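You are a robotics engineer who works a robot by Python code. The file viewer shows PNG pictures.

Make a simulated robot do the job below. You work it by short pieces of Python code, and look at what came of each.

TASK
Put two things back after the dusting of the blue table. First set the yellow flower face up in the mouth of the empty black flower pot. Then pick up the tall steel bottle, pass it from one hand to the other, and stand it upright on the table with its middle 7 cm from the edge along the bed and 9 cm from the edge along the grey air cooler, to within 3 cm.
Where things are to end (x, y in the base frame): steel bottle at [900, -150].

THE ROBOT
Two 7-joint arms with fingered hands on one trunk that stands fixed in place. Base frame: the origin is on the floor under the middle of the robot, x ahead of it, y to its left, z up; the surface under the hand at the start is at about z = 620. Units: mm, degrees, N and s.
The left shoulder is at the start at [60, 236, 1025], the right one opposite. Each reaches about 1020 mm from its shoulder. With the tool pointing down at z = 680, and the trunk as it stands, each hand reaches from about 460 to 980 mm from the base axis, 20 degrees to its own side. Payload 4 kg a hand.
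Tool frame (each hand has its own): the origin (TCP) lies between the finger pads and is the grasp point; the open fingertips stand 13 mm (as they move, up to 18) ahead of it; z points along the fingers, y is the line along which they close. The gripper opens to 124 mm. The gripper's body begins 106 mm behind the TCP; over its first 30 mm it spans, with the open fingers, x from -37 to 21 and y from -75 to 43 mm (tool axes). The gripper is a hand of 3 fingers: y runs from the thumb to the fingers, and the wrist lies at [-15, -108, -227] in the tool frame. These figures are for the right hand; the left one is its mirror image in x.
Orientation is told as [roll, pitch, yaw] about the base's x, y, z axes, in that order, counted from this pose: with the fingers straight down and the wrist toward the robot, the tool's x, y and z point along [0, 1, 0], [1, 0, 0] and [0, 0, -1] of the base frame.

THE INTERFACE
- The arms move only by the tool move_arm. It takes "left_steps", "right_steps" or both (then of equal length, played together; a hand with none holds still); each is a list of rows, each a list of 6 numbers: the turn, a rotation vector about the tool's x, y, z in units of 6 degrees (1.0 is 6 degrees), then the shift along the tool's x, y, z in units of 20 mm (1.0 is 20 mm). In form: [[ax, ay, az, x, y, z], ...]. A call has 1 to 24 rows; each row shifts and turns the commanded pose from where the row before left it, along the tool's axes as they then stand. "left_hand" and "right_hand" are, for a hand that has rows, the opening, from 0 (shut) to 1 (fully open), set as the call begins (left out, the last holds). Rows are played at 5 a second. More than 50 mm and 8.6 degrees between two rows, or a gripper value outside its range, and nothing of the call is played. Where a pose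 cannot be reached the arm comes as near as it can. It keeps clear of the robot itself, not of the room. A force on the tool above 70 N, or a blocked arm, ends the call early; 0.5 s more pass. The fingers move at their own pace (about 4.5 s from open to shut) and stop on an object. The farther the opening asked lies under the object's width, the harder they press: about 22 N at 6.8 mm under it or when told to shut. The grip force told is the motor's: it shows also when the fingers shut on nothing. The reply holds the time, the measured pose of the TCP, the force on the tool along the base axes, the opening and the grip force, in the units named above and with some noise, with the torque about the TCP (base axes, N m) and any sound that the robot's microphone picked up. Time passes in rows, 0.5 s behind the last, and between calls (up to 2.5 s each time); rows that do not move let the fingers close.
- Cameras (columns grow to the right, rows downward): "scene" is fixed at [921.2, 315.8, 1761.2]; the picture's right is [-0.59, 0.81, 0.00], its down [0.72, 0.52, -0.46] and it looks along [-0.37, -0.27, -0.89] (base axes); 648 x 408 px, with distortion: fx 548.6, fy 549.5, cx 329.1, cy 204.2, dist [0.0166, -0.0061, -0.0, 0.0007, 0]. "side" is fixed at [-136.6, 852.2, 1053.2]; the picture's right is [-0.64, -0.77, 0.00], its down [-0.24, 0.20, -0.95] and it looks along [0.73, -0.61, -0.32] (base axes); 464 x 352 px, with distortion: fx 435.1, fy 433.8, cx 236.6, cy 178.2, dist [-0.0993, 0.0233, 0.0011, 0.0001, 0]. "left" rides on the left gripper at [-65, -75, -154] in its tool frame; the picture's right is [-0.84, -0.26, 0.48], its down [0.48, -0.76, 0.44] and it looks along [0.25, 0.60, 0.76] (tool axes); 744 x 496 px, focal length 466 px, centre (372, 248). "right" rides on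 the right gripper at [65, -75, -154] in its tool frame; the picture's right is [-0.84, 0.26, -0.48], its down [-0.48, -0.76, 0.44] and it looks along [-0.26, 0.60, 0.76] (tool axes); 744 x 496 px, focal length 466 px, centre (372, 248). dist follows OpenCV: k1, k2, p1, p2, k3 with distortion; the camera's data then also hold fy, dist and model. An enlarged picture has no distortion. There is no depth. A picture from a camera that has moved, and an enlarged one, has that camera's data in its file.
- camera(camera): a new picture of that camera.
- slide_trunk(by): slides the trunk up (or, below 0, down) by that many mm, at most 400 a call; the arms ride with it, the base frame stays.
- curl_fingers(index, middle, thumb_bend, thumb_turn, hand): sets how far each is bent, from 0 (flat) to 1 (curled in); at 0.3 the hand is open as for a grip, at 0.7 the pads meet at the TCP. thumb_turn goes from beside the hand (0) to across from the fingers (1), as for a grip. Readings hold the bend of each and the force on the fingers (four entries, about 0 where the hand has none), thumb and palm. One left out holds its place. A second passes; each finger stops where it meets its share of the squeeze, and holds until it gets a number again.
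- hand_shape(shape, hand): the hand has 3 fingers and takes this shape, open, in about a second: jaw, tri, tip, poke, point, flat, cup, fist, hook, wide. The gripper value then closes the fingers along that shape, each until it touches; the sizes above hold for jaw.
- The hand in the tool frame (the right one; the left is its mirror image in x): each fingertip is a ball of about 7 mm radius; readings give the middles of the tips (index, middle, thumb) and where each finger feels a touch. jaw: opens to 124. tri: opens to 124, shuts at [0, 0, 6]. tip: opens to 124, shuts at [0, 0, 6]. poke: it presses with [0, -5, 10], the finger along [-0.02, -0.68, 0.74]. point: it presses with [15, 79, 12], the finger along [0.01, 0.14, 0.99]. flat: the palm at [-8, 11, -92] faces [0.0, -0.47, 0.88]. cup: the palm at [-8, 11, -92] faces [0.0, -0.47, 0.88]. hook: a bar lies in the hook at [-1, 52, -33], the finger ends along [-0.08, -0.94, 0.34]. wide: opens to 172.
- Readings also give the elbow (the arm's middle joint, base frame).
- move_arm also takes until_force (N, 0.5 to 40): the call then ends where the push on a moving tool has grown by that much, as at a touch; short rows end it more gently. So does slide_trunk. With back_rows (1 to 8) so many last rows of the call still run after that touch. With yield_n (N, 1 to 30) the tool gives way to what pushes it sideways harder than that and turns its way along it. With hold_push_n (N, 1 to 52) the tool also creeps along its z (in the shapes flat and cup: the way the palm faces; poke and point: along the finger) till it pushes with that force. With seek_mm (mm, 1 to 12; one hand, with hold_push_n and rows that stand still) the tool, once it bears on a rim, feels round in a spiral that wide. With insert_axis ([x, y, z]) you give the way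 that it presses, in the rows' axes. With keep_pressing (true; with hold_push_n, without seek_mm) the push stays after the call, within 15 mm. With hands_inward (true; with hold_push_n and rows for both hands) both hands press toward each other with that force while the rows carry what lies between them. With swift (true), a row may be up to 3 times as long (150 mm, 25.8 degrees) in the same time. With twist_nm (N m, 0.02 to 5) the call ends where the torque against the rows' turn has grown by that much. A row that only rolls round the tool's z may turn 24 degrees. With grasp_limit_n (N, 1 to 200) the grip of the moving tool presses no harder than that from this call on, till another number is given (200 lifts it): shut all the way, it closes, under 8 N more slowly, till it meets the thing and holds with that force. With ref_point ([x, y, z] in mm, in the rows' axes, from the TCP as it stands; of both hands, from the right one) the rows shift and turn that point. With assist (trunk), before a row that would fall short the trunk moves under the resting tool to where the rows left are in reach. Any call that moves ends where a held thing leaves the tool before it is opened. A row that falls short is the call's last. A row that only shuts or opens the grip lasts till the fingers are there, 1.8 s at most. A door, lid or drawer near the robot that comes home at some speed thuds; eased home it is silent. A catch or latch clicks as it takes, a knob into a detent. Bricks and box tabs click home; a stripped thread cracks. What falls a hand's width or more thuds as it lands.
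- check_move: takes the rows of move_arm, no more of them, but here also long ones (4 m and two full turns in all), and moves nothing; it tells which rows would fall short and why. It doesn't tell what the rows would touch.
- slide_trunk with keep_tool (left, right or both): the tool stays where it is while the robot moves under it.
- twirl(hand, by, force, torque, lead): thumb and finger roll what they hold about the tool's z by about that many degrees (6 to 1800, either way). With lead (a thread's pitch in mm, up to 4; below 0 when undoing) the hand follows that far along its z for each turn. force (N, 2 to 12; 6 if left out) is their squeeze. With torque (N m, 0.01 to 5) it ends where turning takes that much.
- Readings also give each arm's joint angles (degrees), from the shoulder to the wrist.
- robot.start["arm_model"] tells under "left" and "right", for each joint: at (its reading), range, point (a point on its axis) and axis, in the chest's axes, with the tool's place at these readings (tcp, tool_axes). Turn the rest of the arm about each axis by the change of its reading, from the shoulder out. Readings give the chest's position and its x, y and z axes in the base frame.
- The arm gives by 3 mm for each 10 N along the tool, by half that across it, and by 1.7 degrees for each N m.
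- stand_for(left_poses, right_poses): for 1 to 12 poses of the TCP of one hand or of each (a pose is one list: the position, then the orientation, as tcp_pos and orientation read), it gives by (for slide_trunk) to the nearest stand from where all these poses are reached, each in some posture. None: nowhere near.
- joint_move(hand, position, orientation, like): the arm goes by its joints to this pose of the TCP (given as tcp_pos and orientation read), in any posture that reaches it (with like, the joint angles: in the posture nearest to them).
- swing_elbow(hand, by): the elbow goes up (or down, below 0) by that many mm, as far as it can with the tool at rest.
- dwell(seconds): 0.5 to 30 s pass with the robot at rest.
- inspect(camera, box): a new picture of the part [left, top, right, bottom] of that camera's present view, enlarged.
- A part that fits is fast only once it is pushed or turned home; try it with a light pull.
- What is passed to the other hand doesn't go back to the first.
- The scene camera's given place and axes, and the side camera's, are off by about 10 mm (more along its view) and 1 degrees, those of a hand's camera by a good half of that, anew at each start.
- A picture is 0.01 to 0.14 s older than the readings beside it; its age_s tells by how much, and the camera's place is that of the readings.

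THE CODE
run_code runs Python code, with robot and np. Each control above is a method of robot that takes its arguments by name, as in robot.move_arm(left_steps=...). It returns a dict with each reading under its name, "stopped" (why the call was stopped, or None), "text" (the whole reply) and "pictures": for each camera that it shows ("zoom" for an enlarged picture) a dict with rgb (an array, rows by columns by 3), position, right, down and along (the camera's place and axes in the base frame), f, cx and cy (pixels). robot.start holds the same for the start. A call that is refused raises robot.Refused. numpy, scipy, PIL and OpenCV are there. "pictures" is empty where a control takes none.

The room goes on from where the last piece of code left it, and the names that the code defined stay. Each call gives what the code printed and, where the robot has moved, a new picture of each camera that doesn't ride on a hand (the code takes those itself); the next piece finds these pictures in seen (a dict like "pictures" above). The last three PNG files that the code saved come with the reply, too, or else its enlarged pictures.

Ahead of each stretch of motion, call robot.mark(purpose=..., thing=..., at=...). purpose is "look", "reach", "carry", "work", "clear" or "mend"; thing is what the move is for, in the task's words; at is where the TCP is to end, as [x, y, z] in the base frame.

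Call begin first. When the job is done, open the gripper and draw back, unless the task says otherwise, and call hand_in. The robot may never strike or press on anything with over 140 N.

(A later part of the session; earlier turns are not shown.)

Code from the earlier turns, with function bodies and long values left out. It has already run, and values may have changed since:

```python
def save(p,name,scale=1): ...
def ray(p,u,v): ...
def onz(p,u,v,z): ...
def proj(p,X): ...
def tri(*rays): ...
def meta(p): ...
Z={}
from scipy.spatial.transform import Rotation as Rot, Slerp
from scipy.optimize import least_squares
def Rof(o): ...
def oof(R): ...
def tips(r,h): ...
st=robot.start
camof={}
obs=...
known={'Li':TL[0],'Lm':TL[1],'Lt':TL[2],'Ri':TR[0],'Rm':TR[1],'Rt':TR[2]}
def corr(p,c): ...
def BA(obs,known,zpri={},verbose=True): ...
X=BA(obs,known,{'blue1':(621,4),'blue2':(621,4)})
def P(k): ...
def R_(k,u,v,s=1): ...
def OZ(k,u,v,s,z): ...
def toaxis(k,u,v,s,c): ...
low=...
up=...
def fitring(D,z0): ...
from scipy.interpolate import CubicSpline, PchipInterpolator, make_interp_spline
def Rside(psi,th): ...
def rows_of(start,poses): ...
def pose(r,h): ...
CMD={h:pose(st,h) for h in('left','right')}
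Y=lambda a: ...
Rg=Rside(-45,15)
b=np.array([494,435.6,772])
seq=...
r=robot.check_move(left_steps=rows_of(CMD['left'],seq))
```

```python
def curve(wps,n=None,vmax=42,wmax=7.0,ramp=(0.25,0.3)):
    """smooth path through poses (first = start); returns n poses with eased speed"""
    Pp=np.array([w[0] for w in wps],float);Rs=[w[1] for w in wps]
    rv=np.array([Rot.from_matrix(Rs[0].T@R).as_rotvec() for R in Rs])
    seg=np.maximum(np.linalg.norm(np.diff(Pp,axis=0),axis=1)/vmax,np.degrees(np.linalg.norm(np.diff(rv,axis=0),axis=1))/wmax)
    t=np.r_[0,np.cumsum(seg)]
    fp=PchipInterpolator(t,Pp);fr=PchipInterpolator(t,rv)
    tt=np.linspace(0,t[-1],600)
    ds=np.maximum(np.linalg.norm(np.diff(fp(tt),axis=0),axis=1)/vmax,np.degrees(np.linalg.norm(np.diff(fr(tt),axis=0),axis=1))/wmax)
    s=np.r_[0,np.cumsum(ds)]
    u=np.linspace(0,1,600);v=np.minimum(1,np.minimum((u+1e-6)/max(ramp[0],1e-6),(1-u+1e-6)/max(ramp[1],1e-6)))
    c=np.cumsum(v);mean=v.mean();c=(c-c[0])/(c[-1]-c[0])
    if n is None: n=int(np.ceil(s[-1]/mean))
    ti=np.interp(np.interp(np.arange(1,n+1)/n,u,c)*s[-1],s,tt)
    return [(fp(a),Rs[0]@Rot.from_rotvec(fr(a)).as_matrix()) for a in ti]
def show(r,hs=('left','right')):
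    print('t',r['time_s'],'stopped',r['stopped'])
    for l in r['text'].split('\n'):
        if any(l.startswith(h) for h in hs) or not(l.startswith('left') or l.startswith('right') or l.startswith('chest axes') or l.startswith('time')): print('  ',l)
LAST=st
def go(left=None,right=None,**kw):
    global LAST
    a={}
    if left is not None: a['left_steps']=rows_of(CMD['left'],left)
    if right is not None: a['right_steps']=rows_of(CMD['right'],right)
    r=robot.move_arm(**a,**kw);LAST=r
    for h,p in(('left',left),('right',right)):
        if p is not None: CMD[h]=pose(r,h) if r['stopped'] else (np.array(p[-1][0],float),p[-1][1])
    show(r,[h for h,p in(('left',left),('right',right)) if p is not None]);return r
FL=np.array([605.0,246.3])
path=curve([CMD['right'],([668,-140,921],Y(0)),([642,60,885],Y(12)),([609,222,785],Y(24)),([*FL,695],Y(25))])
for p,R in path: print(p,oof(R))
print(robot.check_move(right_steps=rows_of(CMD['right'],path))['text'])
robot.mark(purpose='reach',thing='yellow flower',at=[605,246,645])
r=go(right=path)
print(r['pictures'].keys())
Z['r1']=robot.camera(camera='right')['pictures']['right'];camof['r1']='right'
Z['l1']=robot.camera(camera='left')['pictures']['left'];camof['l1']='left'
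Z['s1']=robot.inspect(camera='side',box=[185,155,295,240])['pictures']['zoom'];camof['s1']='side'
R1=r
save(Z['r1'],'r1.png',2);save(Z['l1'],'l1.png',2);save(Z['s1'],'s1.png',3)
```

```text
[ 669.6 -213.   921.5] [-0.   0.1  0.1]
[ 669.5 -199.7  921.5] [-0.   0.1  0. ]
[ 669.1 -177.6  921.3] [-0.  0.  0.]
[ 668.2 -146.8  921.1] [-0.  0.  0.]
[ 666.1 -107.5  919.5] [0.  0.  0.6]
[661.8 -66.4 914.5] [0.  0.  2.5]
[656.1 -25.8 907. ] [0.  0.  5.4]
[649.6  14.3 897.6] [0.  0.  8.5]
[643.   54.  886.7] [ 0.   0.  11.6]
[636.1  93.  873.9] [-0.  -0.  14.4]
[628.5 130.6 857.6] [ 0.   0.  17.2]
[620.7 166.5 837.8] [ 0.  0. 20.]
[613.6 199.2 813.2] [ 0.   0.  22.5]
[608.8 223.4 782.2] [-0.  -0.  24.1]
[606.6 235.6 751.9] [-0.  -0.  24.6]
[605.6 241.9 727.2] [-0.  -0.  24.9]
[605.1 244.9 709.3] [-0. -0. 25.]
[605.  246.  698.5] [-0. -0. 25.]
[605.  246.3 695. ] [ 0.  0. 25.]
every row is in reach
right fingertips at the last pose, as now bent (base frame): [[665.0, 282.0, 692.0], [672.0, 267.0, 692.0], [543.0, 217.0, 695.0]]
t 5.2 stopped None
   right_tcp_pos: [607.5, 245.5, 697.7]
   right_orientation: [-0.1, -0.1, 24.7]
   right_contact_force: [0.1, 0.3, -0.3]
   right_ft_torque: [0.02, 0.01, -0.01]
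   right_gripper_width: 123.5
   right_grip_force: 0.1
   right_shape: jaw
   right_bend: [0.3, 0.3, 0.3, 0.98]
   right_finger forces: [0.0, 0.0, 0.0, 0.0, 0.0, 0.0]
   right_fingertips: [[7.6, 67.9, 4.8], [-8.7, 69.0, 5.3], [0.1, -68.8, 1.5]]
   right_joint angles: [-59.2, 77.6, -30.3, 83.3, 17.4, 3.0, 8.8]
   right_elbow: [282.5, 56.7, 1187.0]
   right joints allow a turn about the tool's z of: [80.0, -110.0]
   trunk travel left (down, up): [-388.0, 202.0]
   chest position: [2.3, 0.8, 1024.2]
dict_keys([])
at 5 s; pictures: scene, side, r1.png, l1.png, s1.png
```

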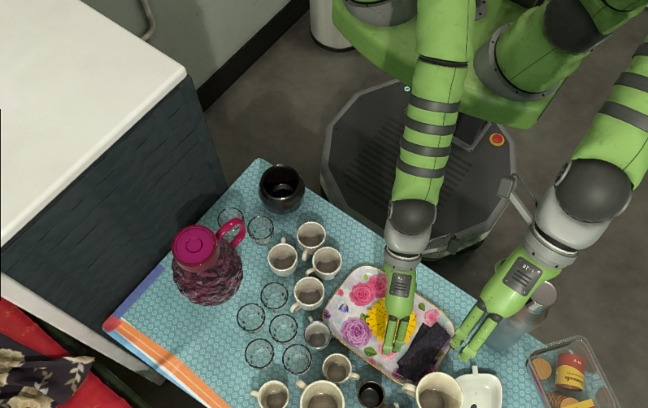

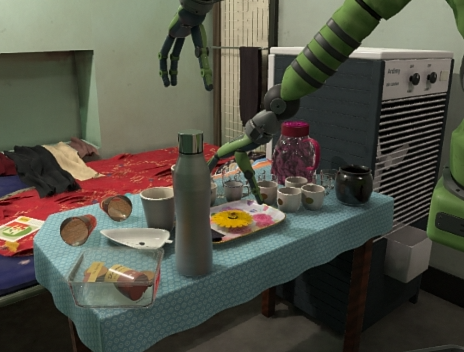

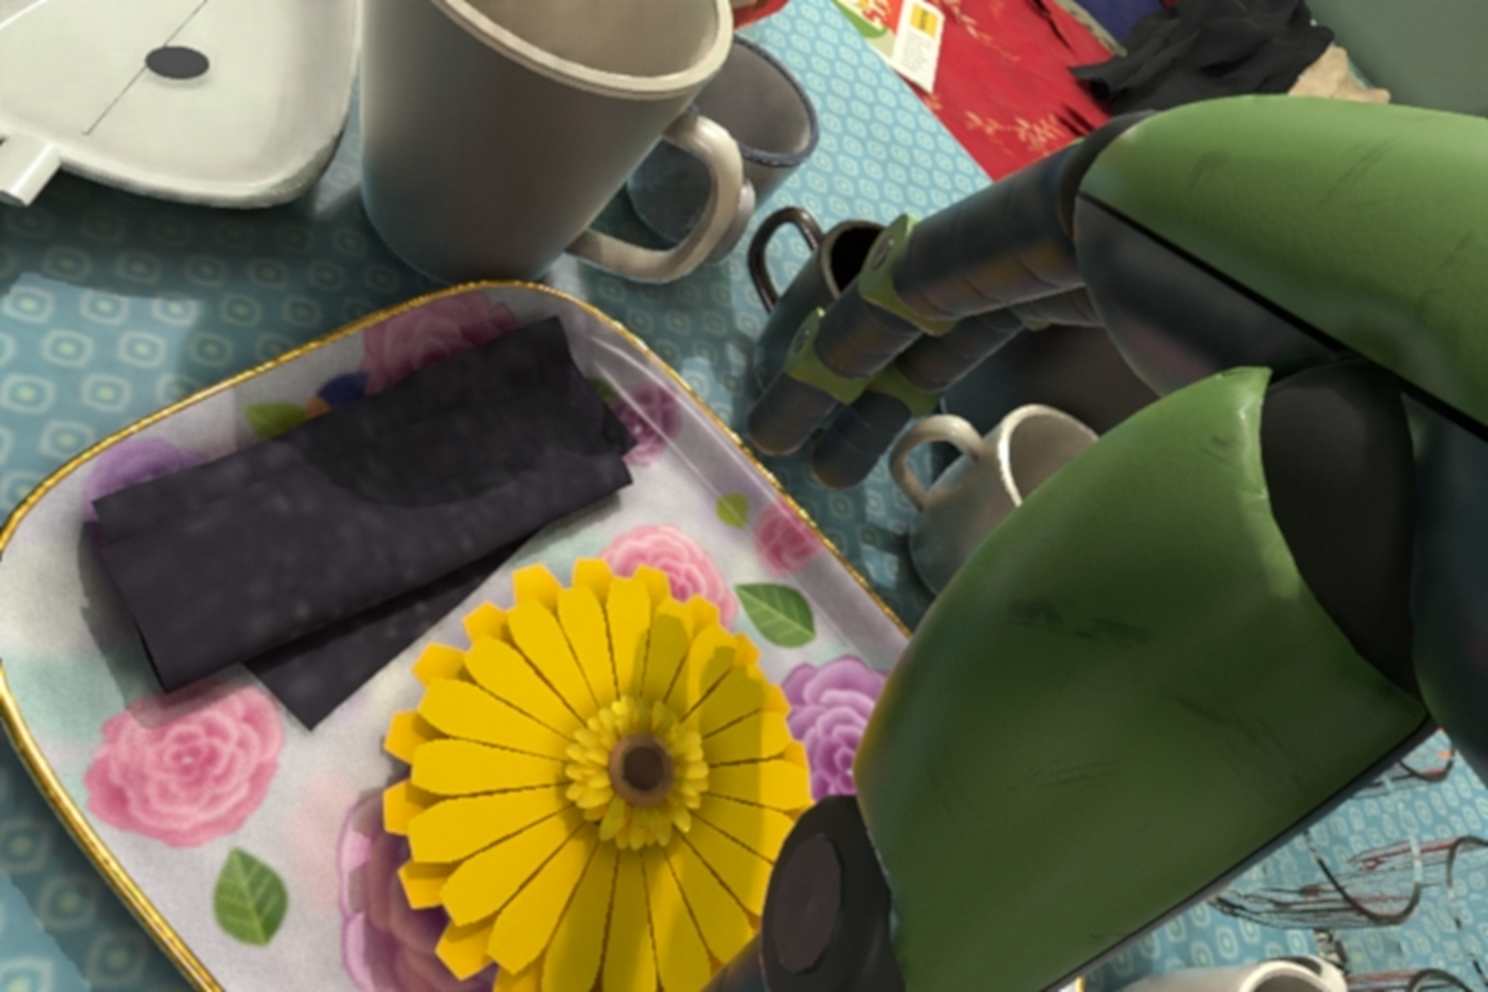

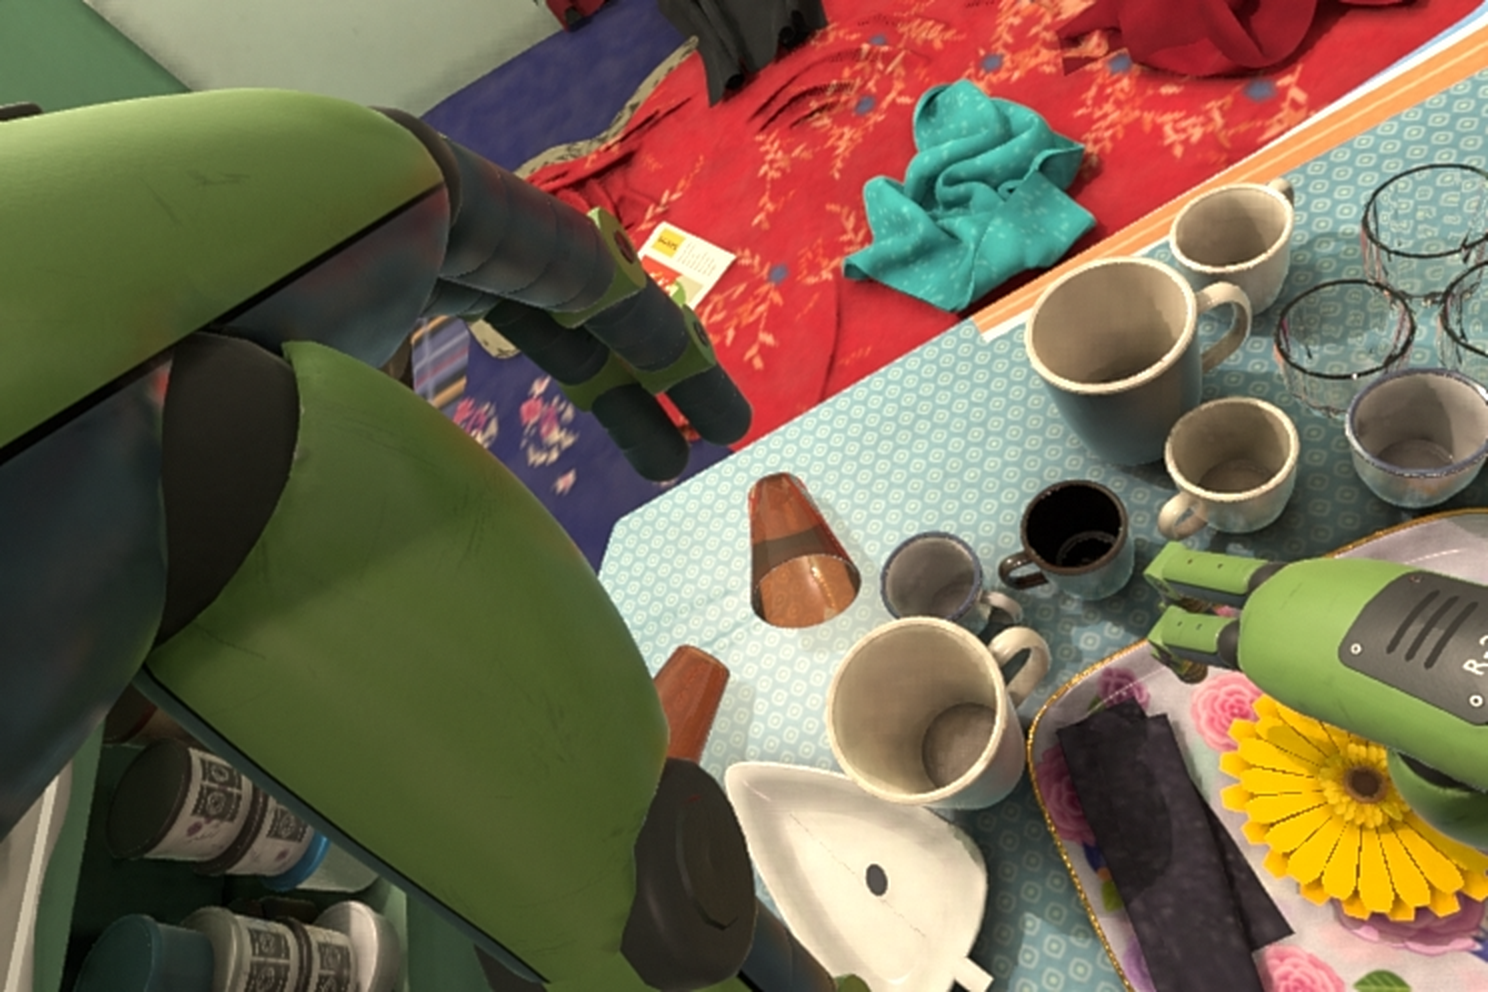

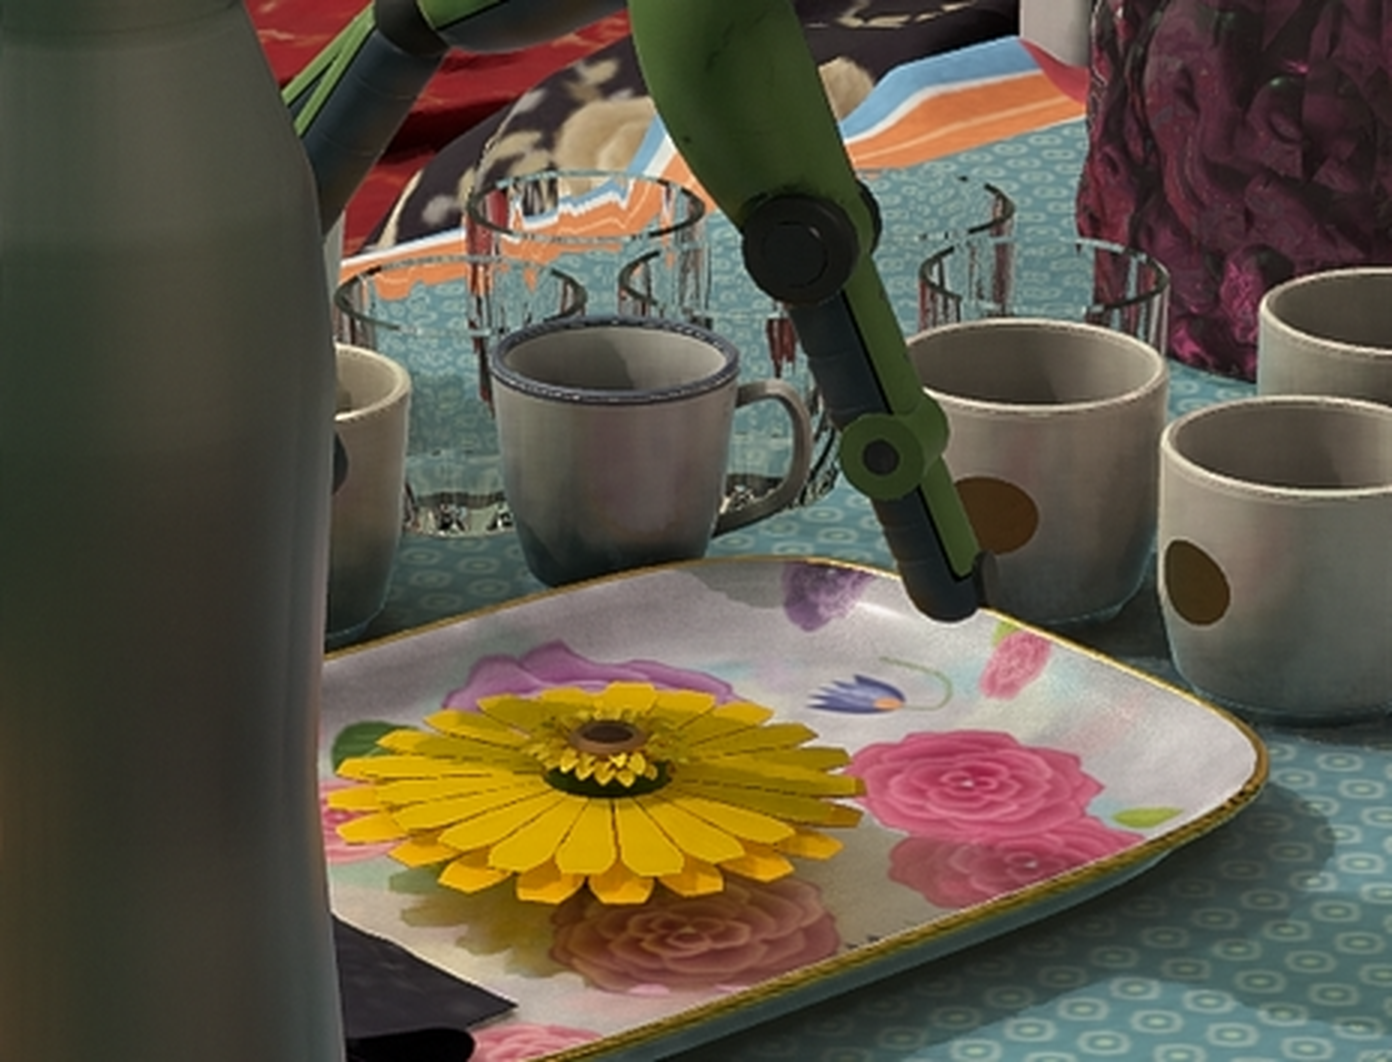

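```python
rc=robot.camera(camera='right');print(rc['text']);print(meta(Z['r1']))
print(OZ('r1',643,767,2,652.4),OZ('r1',311,729,2,625))
known['Rt1']=tips(R1,'right')[2]
obs+=[('flower','r1',643,767,2),('cloth1','r1',311,729,2),('rose4','r1',189,761,2),('rose4','cf2',1162,369,2),('Rt1','s1',945,583,3),('cloth2','r1',557,316,2),('cloth2','lf',63,263,2),('cloth2','cf',385,385,1),('dishc','r1',177,62,2),('dishc','left0',877,880,2),('dishc','sb',356,793,3),('Ri1','r1',778,422,2),('Rm1','r1',843,459,2),('rose3','s1',967,783,3)]
known['Ri1'],known['Rm1']=tips(R1,'right')[:2]
X=BA(obs,known,{'blue1':(621,4),'blue2':(621,4)})
print(fitring(low,637));print(fitring(up,642))
```

```text
taken
{'position': array([511.6, 273.6, 851.8]), 'right': array([ 0.6, -0.7,  0.5]), 'down': array([-0.5, -0.8, -0.4]), 'along': array([ 0.7,  0. , -0.8]), 'f': 465.8, 'cx': 372.0, 'cy': 248.0, 'age_s': 0.027}
[608.8 244.4 652.4] [571.1 296.7 625. ]
scene [-0.9, -0.03, -0.23, -1.88, 3.57, 7.67]
side [0.02, 0.19, -0.32, -5.9, -8.34, 0.79]
left [0.16, -0.19, -0.46, -0.74, 5.62, 10.62]
right [0.15, 0.37, 0.69, -0.66, 4.85, 14.3]
Li [674.8 353.9 963.3] [0.2, 0.3]
Lm [674.5 370.8 963.4] [0.6, 0.3]
Lt [536.8 363.7 966.2] [0.3]
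Ri [ 738.  -209.   916.6] [0.4, 0.6, 0.6]
Ri1 [666.2 281.2 693.2] [0.3]
Rm [ 738.2 -226.5  916.8] [0.9, 0.6]
Rm1 [674.1 265.9 692.9] [0.4]
Rt [ 600.5 -216.5  919.5] [0.4, 0.6]
Rt1 [544.7 216.7 696. ] [0.2]
blue1 [ 800.8 -216.4  622.2] [0.3, 0.3]
blue2 [ 936.9 -214.7  623.7] [0.3, 0.4]
cap [498.2 433.7 896.4] [0.3, 0.2]
cloth1 [569.9 297.3 625.4] [0.3, 0.1, 0.3, 0.5]
cloth2 [681.9 346.9 640.8] [0.4, 0.3, 0.4]
cupA [667.5  77.9 677.6] [0.6, 0.6]
cupB [592.8  68.  677.8] [0.1, 0.1]
cupC [756.9 212.5 675.8] [0.2, 0.2]
cupD [867.3 147.7 683.1] [0.4, 0.4]
cupblue [728.1 144.  674.5] [0.5, 0.1, 0.3]
dishc [653.8 464.8 625.8] [0.3, 0.1, 0.2]
dishh [588.4 425.1 645.7] [0.4, 0.4]
flower [607.9 244.7 652.7] [0.2, 0.4, 0.5, 0.3]
glass1 [ 639.1 -156.3  678.4] [0.6, 0.4]
jug [ 754.4 -119.5  805.1] [1.1, 1.3, 2.5]
orange [635.4 146.  623.2] [0.1, 0.1]
pot [ 519.2 -110.6  716.8] [0.4, 0.4]
rose1 [660.6 270.2 624.9] [0.2, 0.2]
rose2 [667.1 197.8 623.7] [0.1, 0.1]
rose3 [594.  161.8 624.5] [0.1, 0.7, 0.6]
rose4 [550.  307.  625.3] [0.4, 0.4]
([608.715, 245.444, 640.912, 51.375, -0.007, 0.01], np.float64(1.2963531536649))
([607.362, 244.377, 643.698, 45.939, 0.002, -0.001], np.float64(1.2671319387293398))
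at 5 s; pictures: none, as the robot has not moved
```

```python
print(meta(rc['pictures']['right'])['position'])
off=np.array(R1['right_tcp_pos'])+(rc['pictures']['right']['position']-Z['r1']['position'])-CMD['right'][0];print(off)
tgt=np.array([608.2,245.0,645.5])-off
r=go(right=curve([CMD['right'],(tgt,Y(25))],n=5),until_force=5,grasp_limit_n=5)
if not r['stopped']:
    r=go(right=[CMD['right']]*6,right_hand=0.6,grasp_limit_n=5)
def cam(c,k,box=None,sc=2):
    Z[k]=robot.camera(camera=c)['pictures'][c] if box is None else robot.inspect(camera=c,box=box)['pictures']['zoom']
    camof[k]=c;save(Z[k],k+'.png',sc)
cam('right','r2');cam('left','l2',[560,300,744,475]);cam('side','s2',[200,185,285,245],3)
```

```text
[511.6 273.6 851.8]
[ 2.5 -0.8  2.7]
t 7.8 stopped None
   right_tcp_pos: [606.0, 243.7, 644.0]
   right_orientation: [-0.1, -0.1, 24.7]
   right_contact_force: [-0.4, 0.1, -0.3]
   right_ft_torque: [-0.01, -0.02, 0.01]
   right_gripper_width: 123.5
   right_grip_force: 0.0
   right_shape: jaw
   right_bend: [0.3, 0.3, 0.3, 0.98]
   right_finger forces: [0.1, 0.0, 0.0, 0.1, 0.0, 0.1]
   right_fingertips: [[7.6, 67.9, 4.8], [-8.7, 69.0, 5.3], [0.1, -68.8, 1.5]]
   right_joint angles: [-57.1, 83.0, -29.0, 81.0, 17.7, -0.5, 9.2]
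   right_elbow: [292.3, 64.3, 1148.3]
   right joints allow a turn about the tool's z of: [90.0, -110.0]
   trunk travel left (down, up): [-388.0, 202.0]
   chest position: [2.3, 0.8, 1024.2]
t 10.3 stopped None
   right_tcp_pos: [606.0, 243.6, 643.9]
   right_orientation: [-0.1, -0.1, 24.7]
   right_contact_force: [0.1, 1.1, -0.2]
   right_mean force: [0.02, 0.11, 0.1]
   right_ft_torque: [-0.01, 0.03, 0.02]
   right_gripper_width: 65.8
   right_grip_force: 1.0
   right_shape: jaw
   right_bend: [0.49, 0.48, 0.49, 1.0]
   right_finger forces: [0.1, 0.0, 0.0, 0.0, 0.0, 0.0]
   right_fingertips: [[8.4, 38.8, 5.5], [-8.4, 41.4, 6.0], [-0.4, -38.8, 7.0]]
   right_joint angles: [-57.1, 83.0, -29.0, 81.0, 17.7, -0.6, 9.2]
   right_elbow: [292.3, 64.3, 1148.3]
   right joints allow a turn about the tool's z of: [90.0, -110.0]
   trunk travel left (down, up): [-388.0, 202.0]
   chest position: [2.3, 0.8, 1024.2]
at 11 s; pictures: scene, side, r2.png, l2.png, s2.png
```

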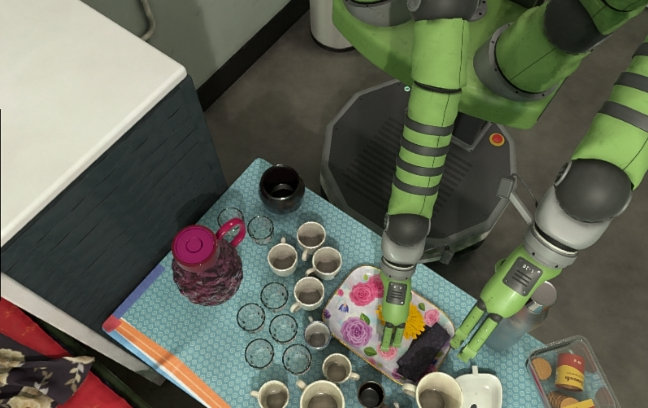

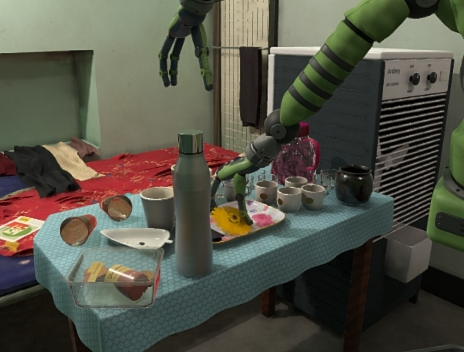

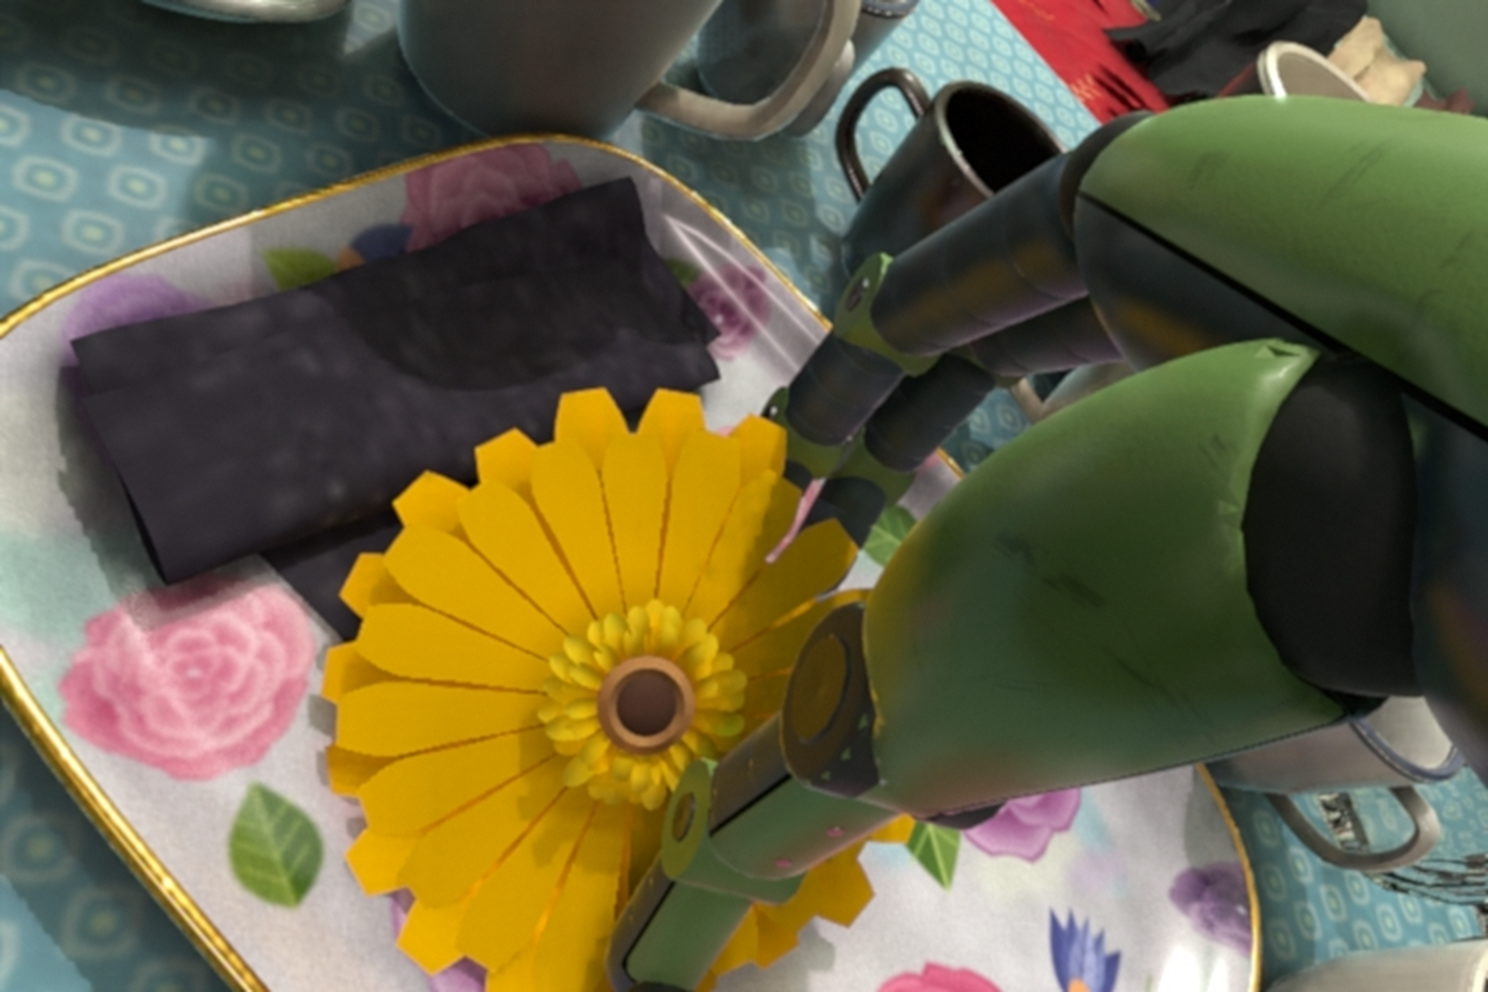

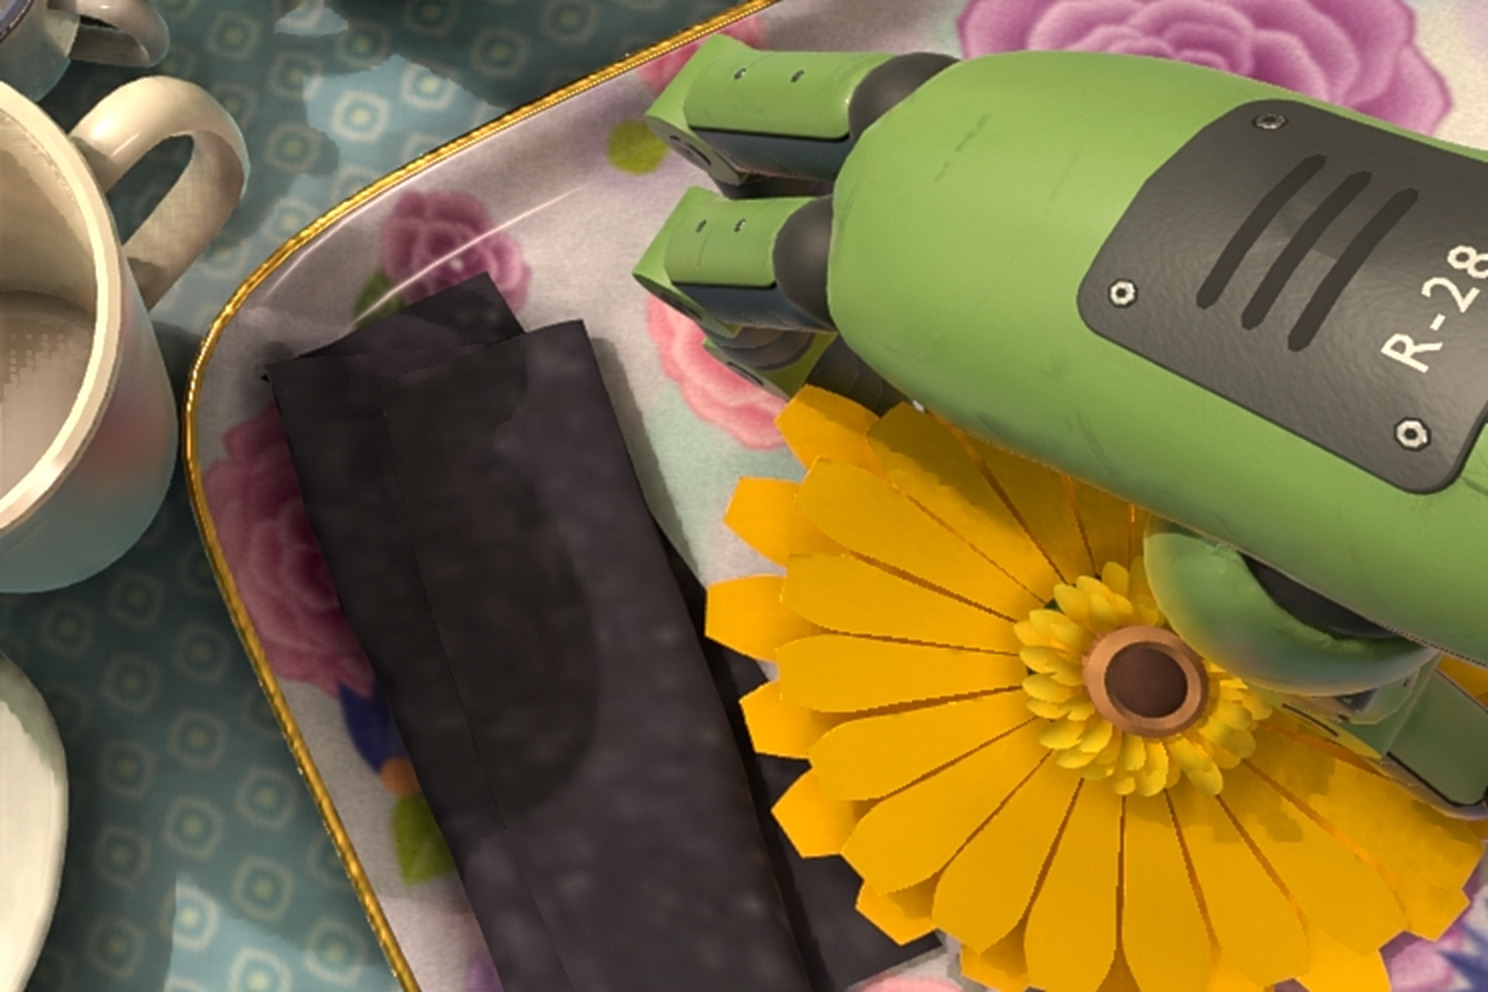

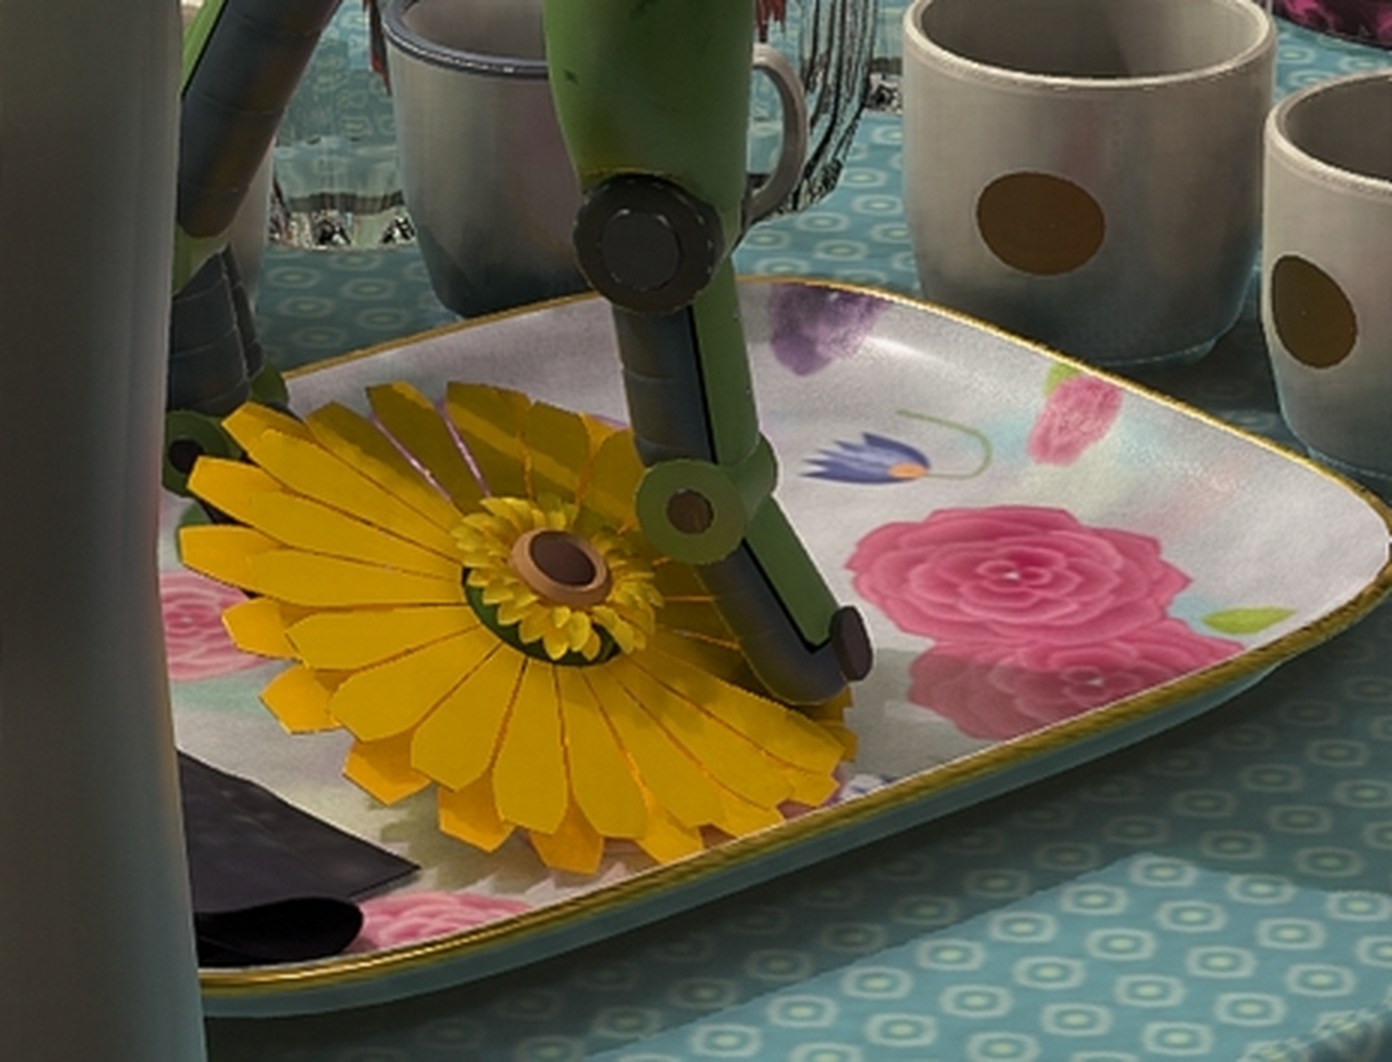

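```python
cam('side','s3',[212,203,258,238],3);cam('right','r3',[240,220,470,440]);cam('scene','c3',[362,285,432,355])
print(tri(R_('s2',560,556,3),R_('r2',647,701,2),R_('l2',1146,678,2)))
```

```text
(array([588.8, 257.1, 653.9]), [1.0812395569242617, 2.8684164886927537, 2.300512586223054])
at 11 s; pictures: s3.png, r3.png, c3.png
```

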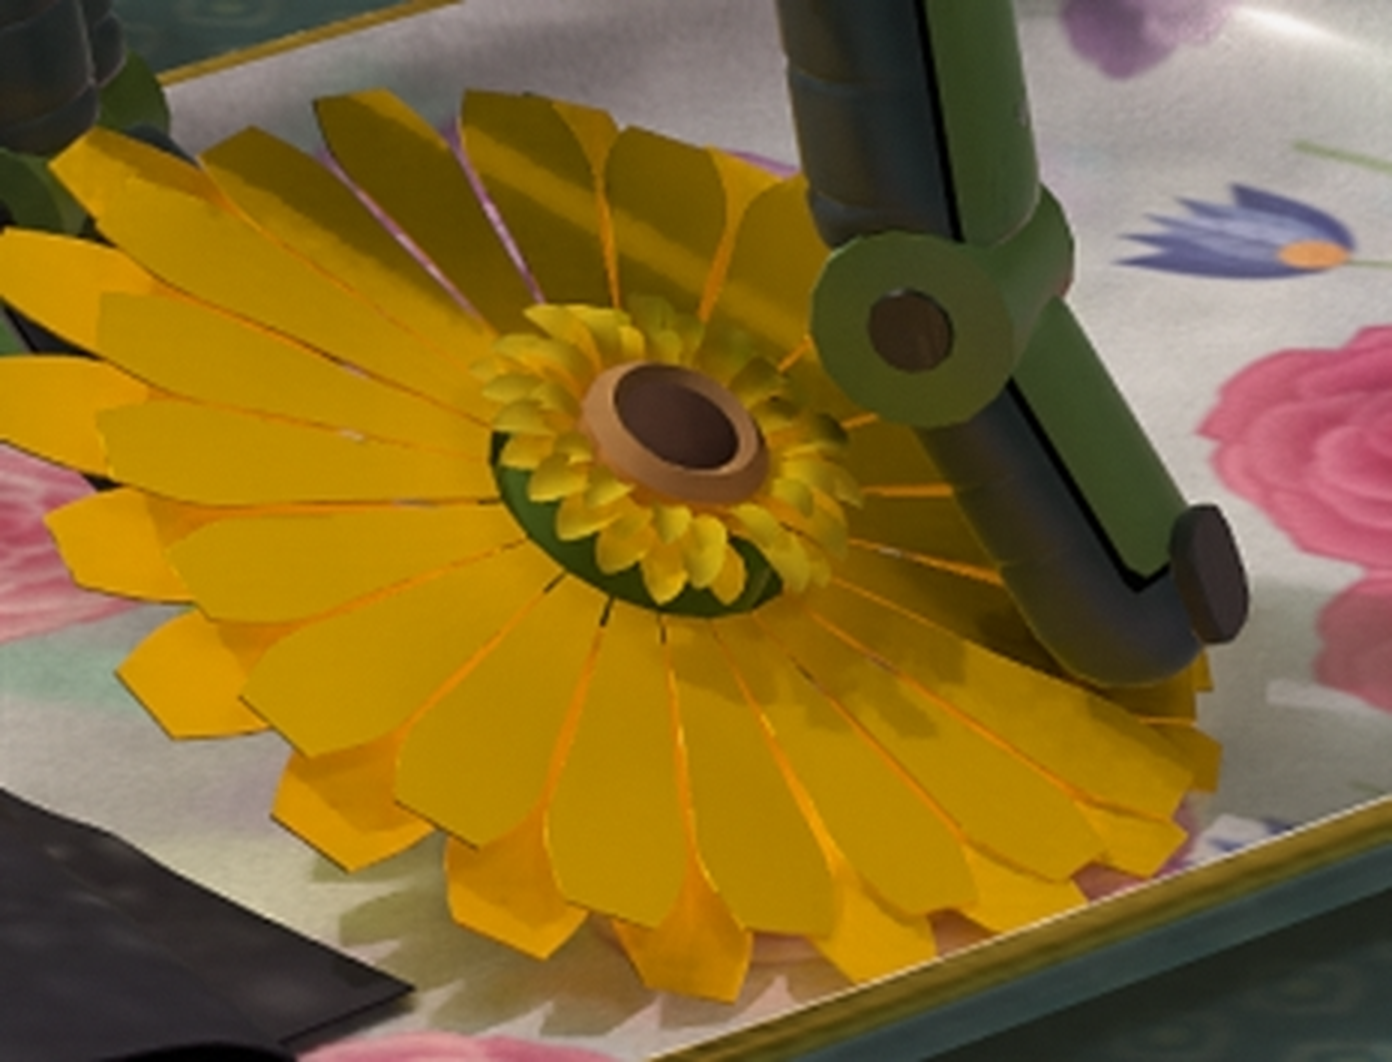

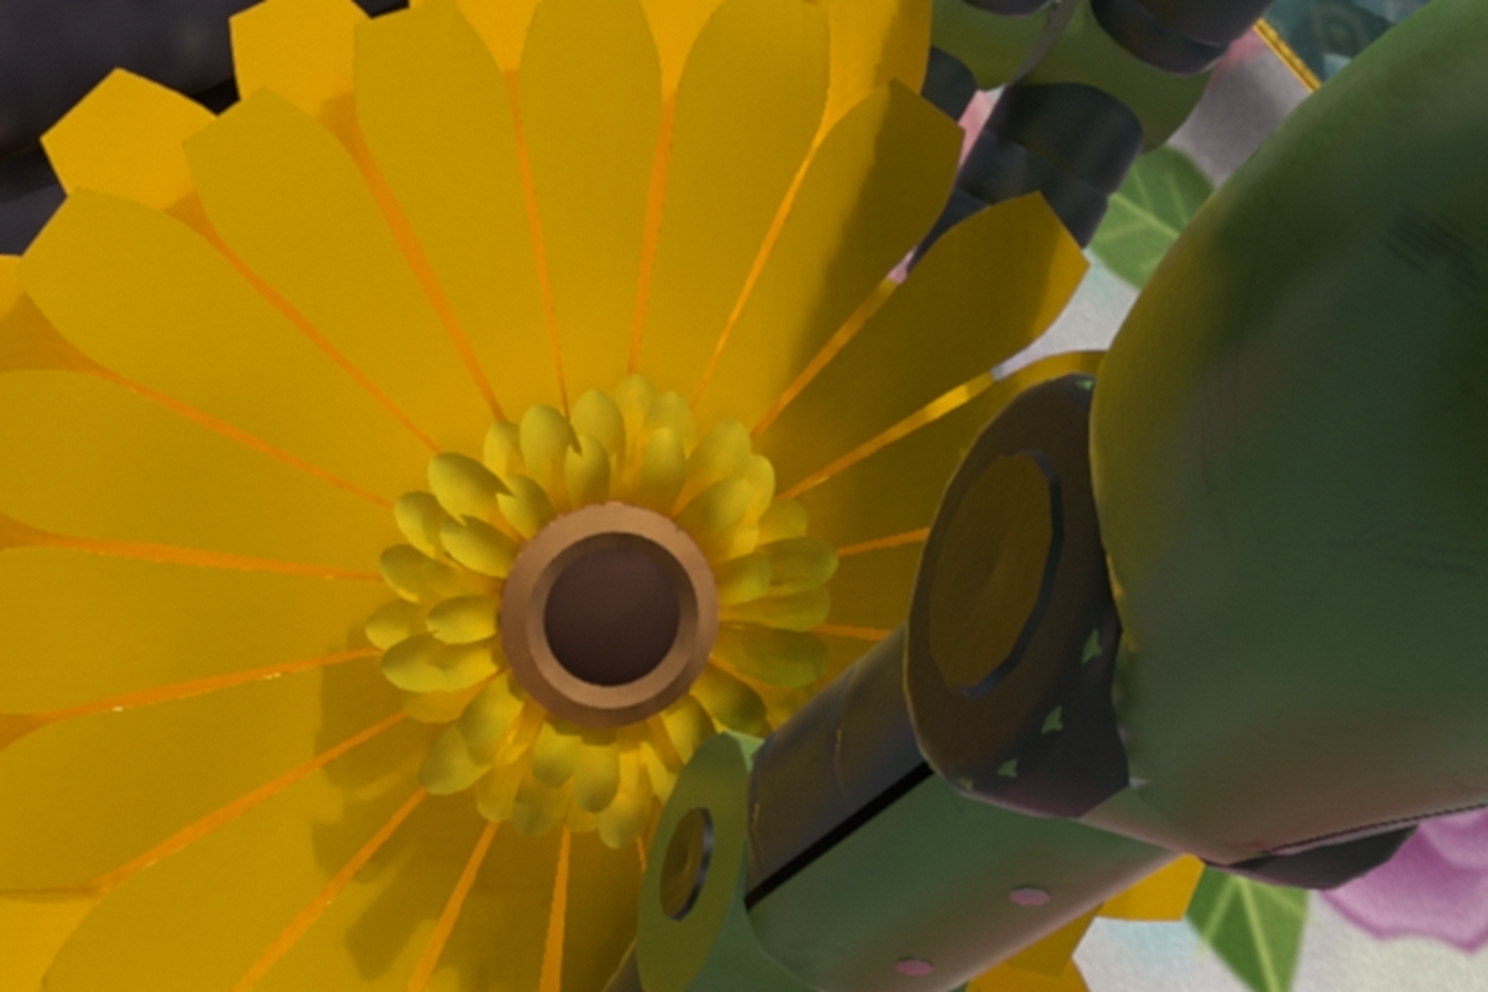

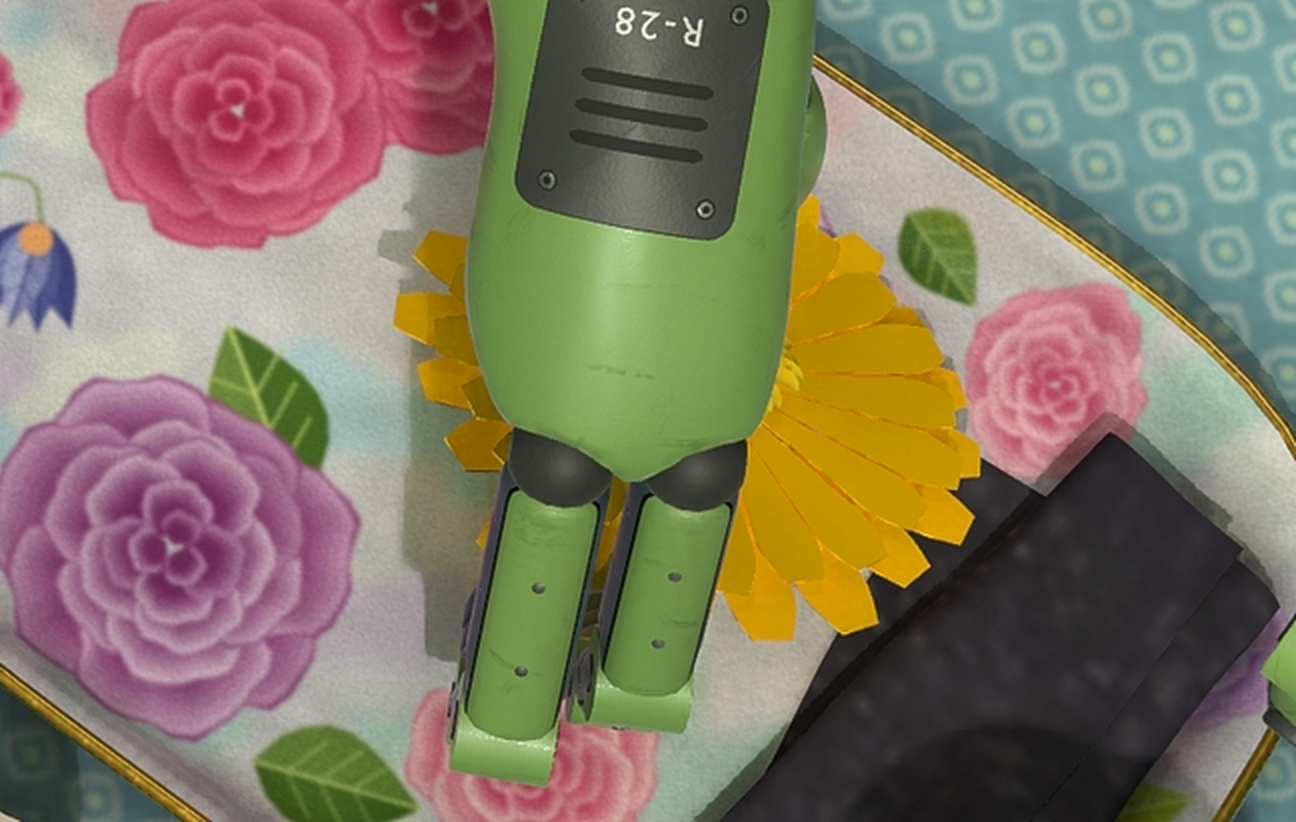

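```python
p0=CMD['right'][0].copy()
robot.mark(purpose='mend',thing='yellow flower',at=[float(p0[0]),float(p0[1]),672])
r=go(right=[CMD['right']]+curve([CMD['right'],(np.r_[p0[:2],672],Y(25))],n=4),right_hand=0.88)
R4=r
cam('right','r4');cam('left','l4',[560,300,744,475]);cam('side','s4',[200,185,285,245],3)
```

```text
t 12.9 stopped None
   right_tcp_pos: [605.8, 245.9, 674.1]
   right_orientation: [-0.1, -0.1, 24.7]
   right_contact_force: [1.2, 1.4, 0.0]
   right_ft_torque: [0.02, 0.01, 0.01]
   right_gripper_width: 109.6
   right_grip_force: 0.0
   right_shape: jaw
   right_bend: [0.35, 0.35, 0.35, 0.98]
   right_finger forces: [0.0, 0.0, 0.0, 0.0, 0.0, 0.1]
   right_fingertips: [[7.7, 60.9, 5.2], [-8.5, 60.4, 5.8], [0.4, -62.8, 3.9]]
   right_joint angles: [-58.3, 79.9, -29.6, 82.7, 17.4, 1.1, 9.0]
   right_elbow: [285.8, 60.8, 1171.5]
   right joints allow a turn about the tool's z of: [90.0, -110.0]
   trunk travel left (down, up): [-388.0, 202.0]
   chest position: [2.3, 0.8, 1024.2]
at 13 s; pictures: scene, side, r4.png, l4.png, s4.png
```

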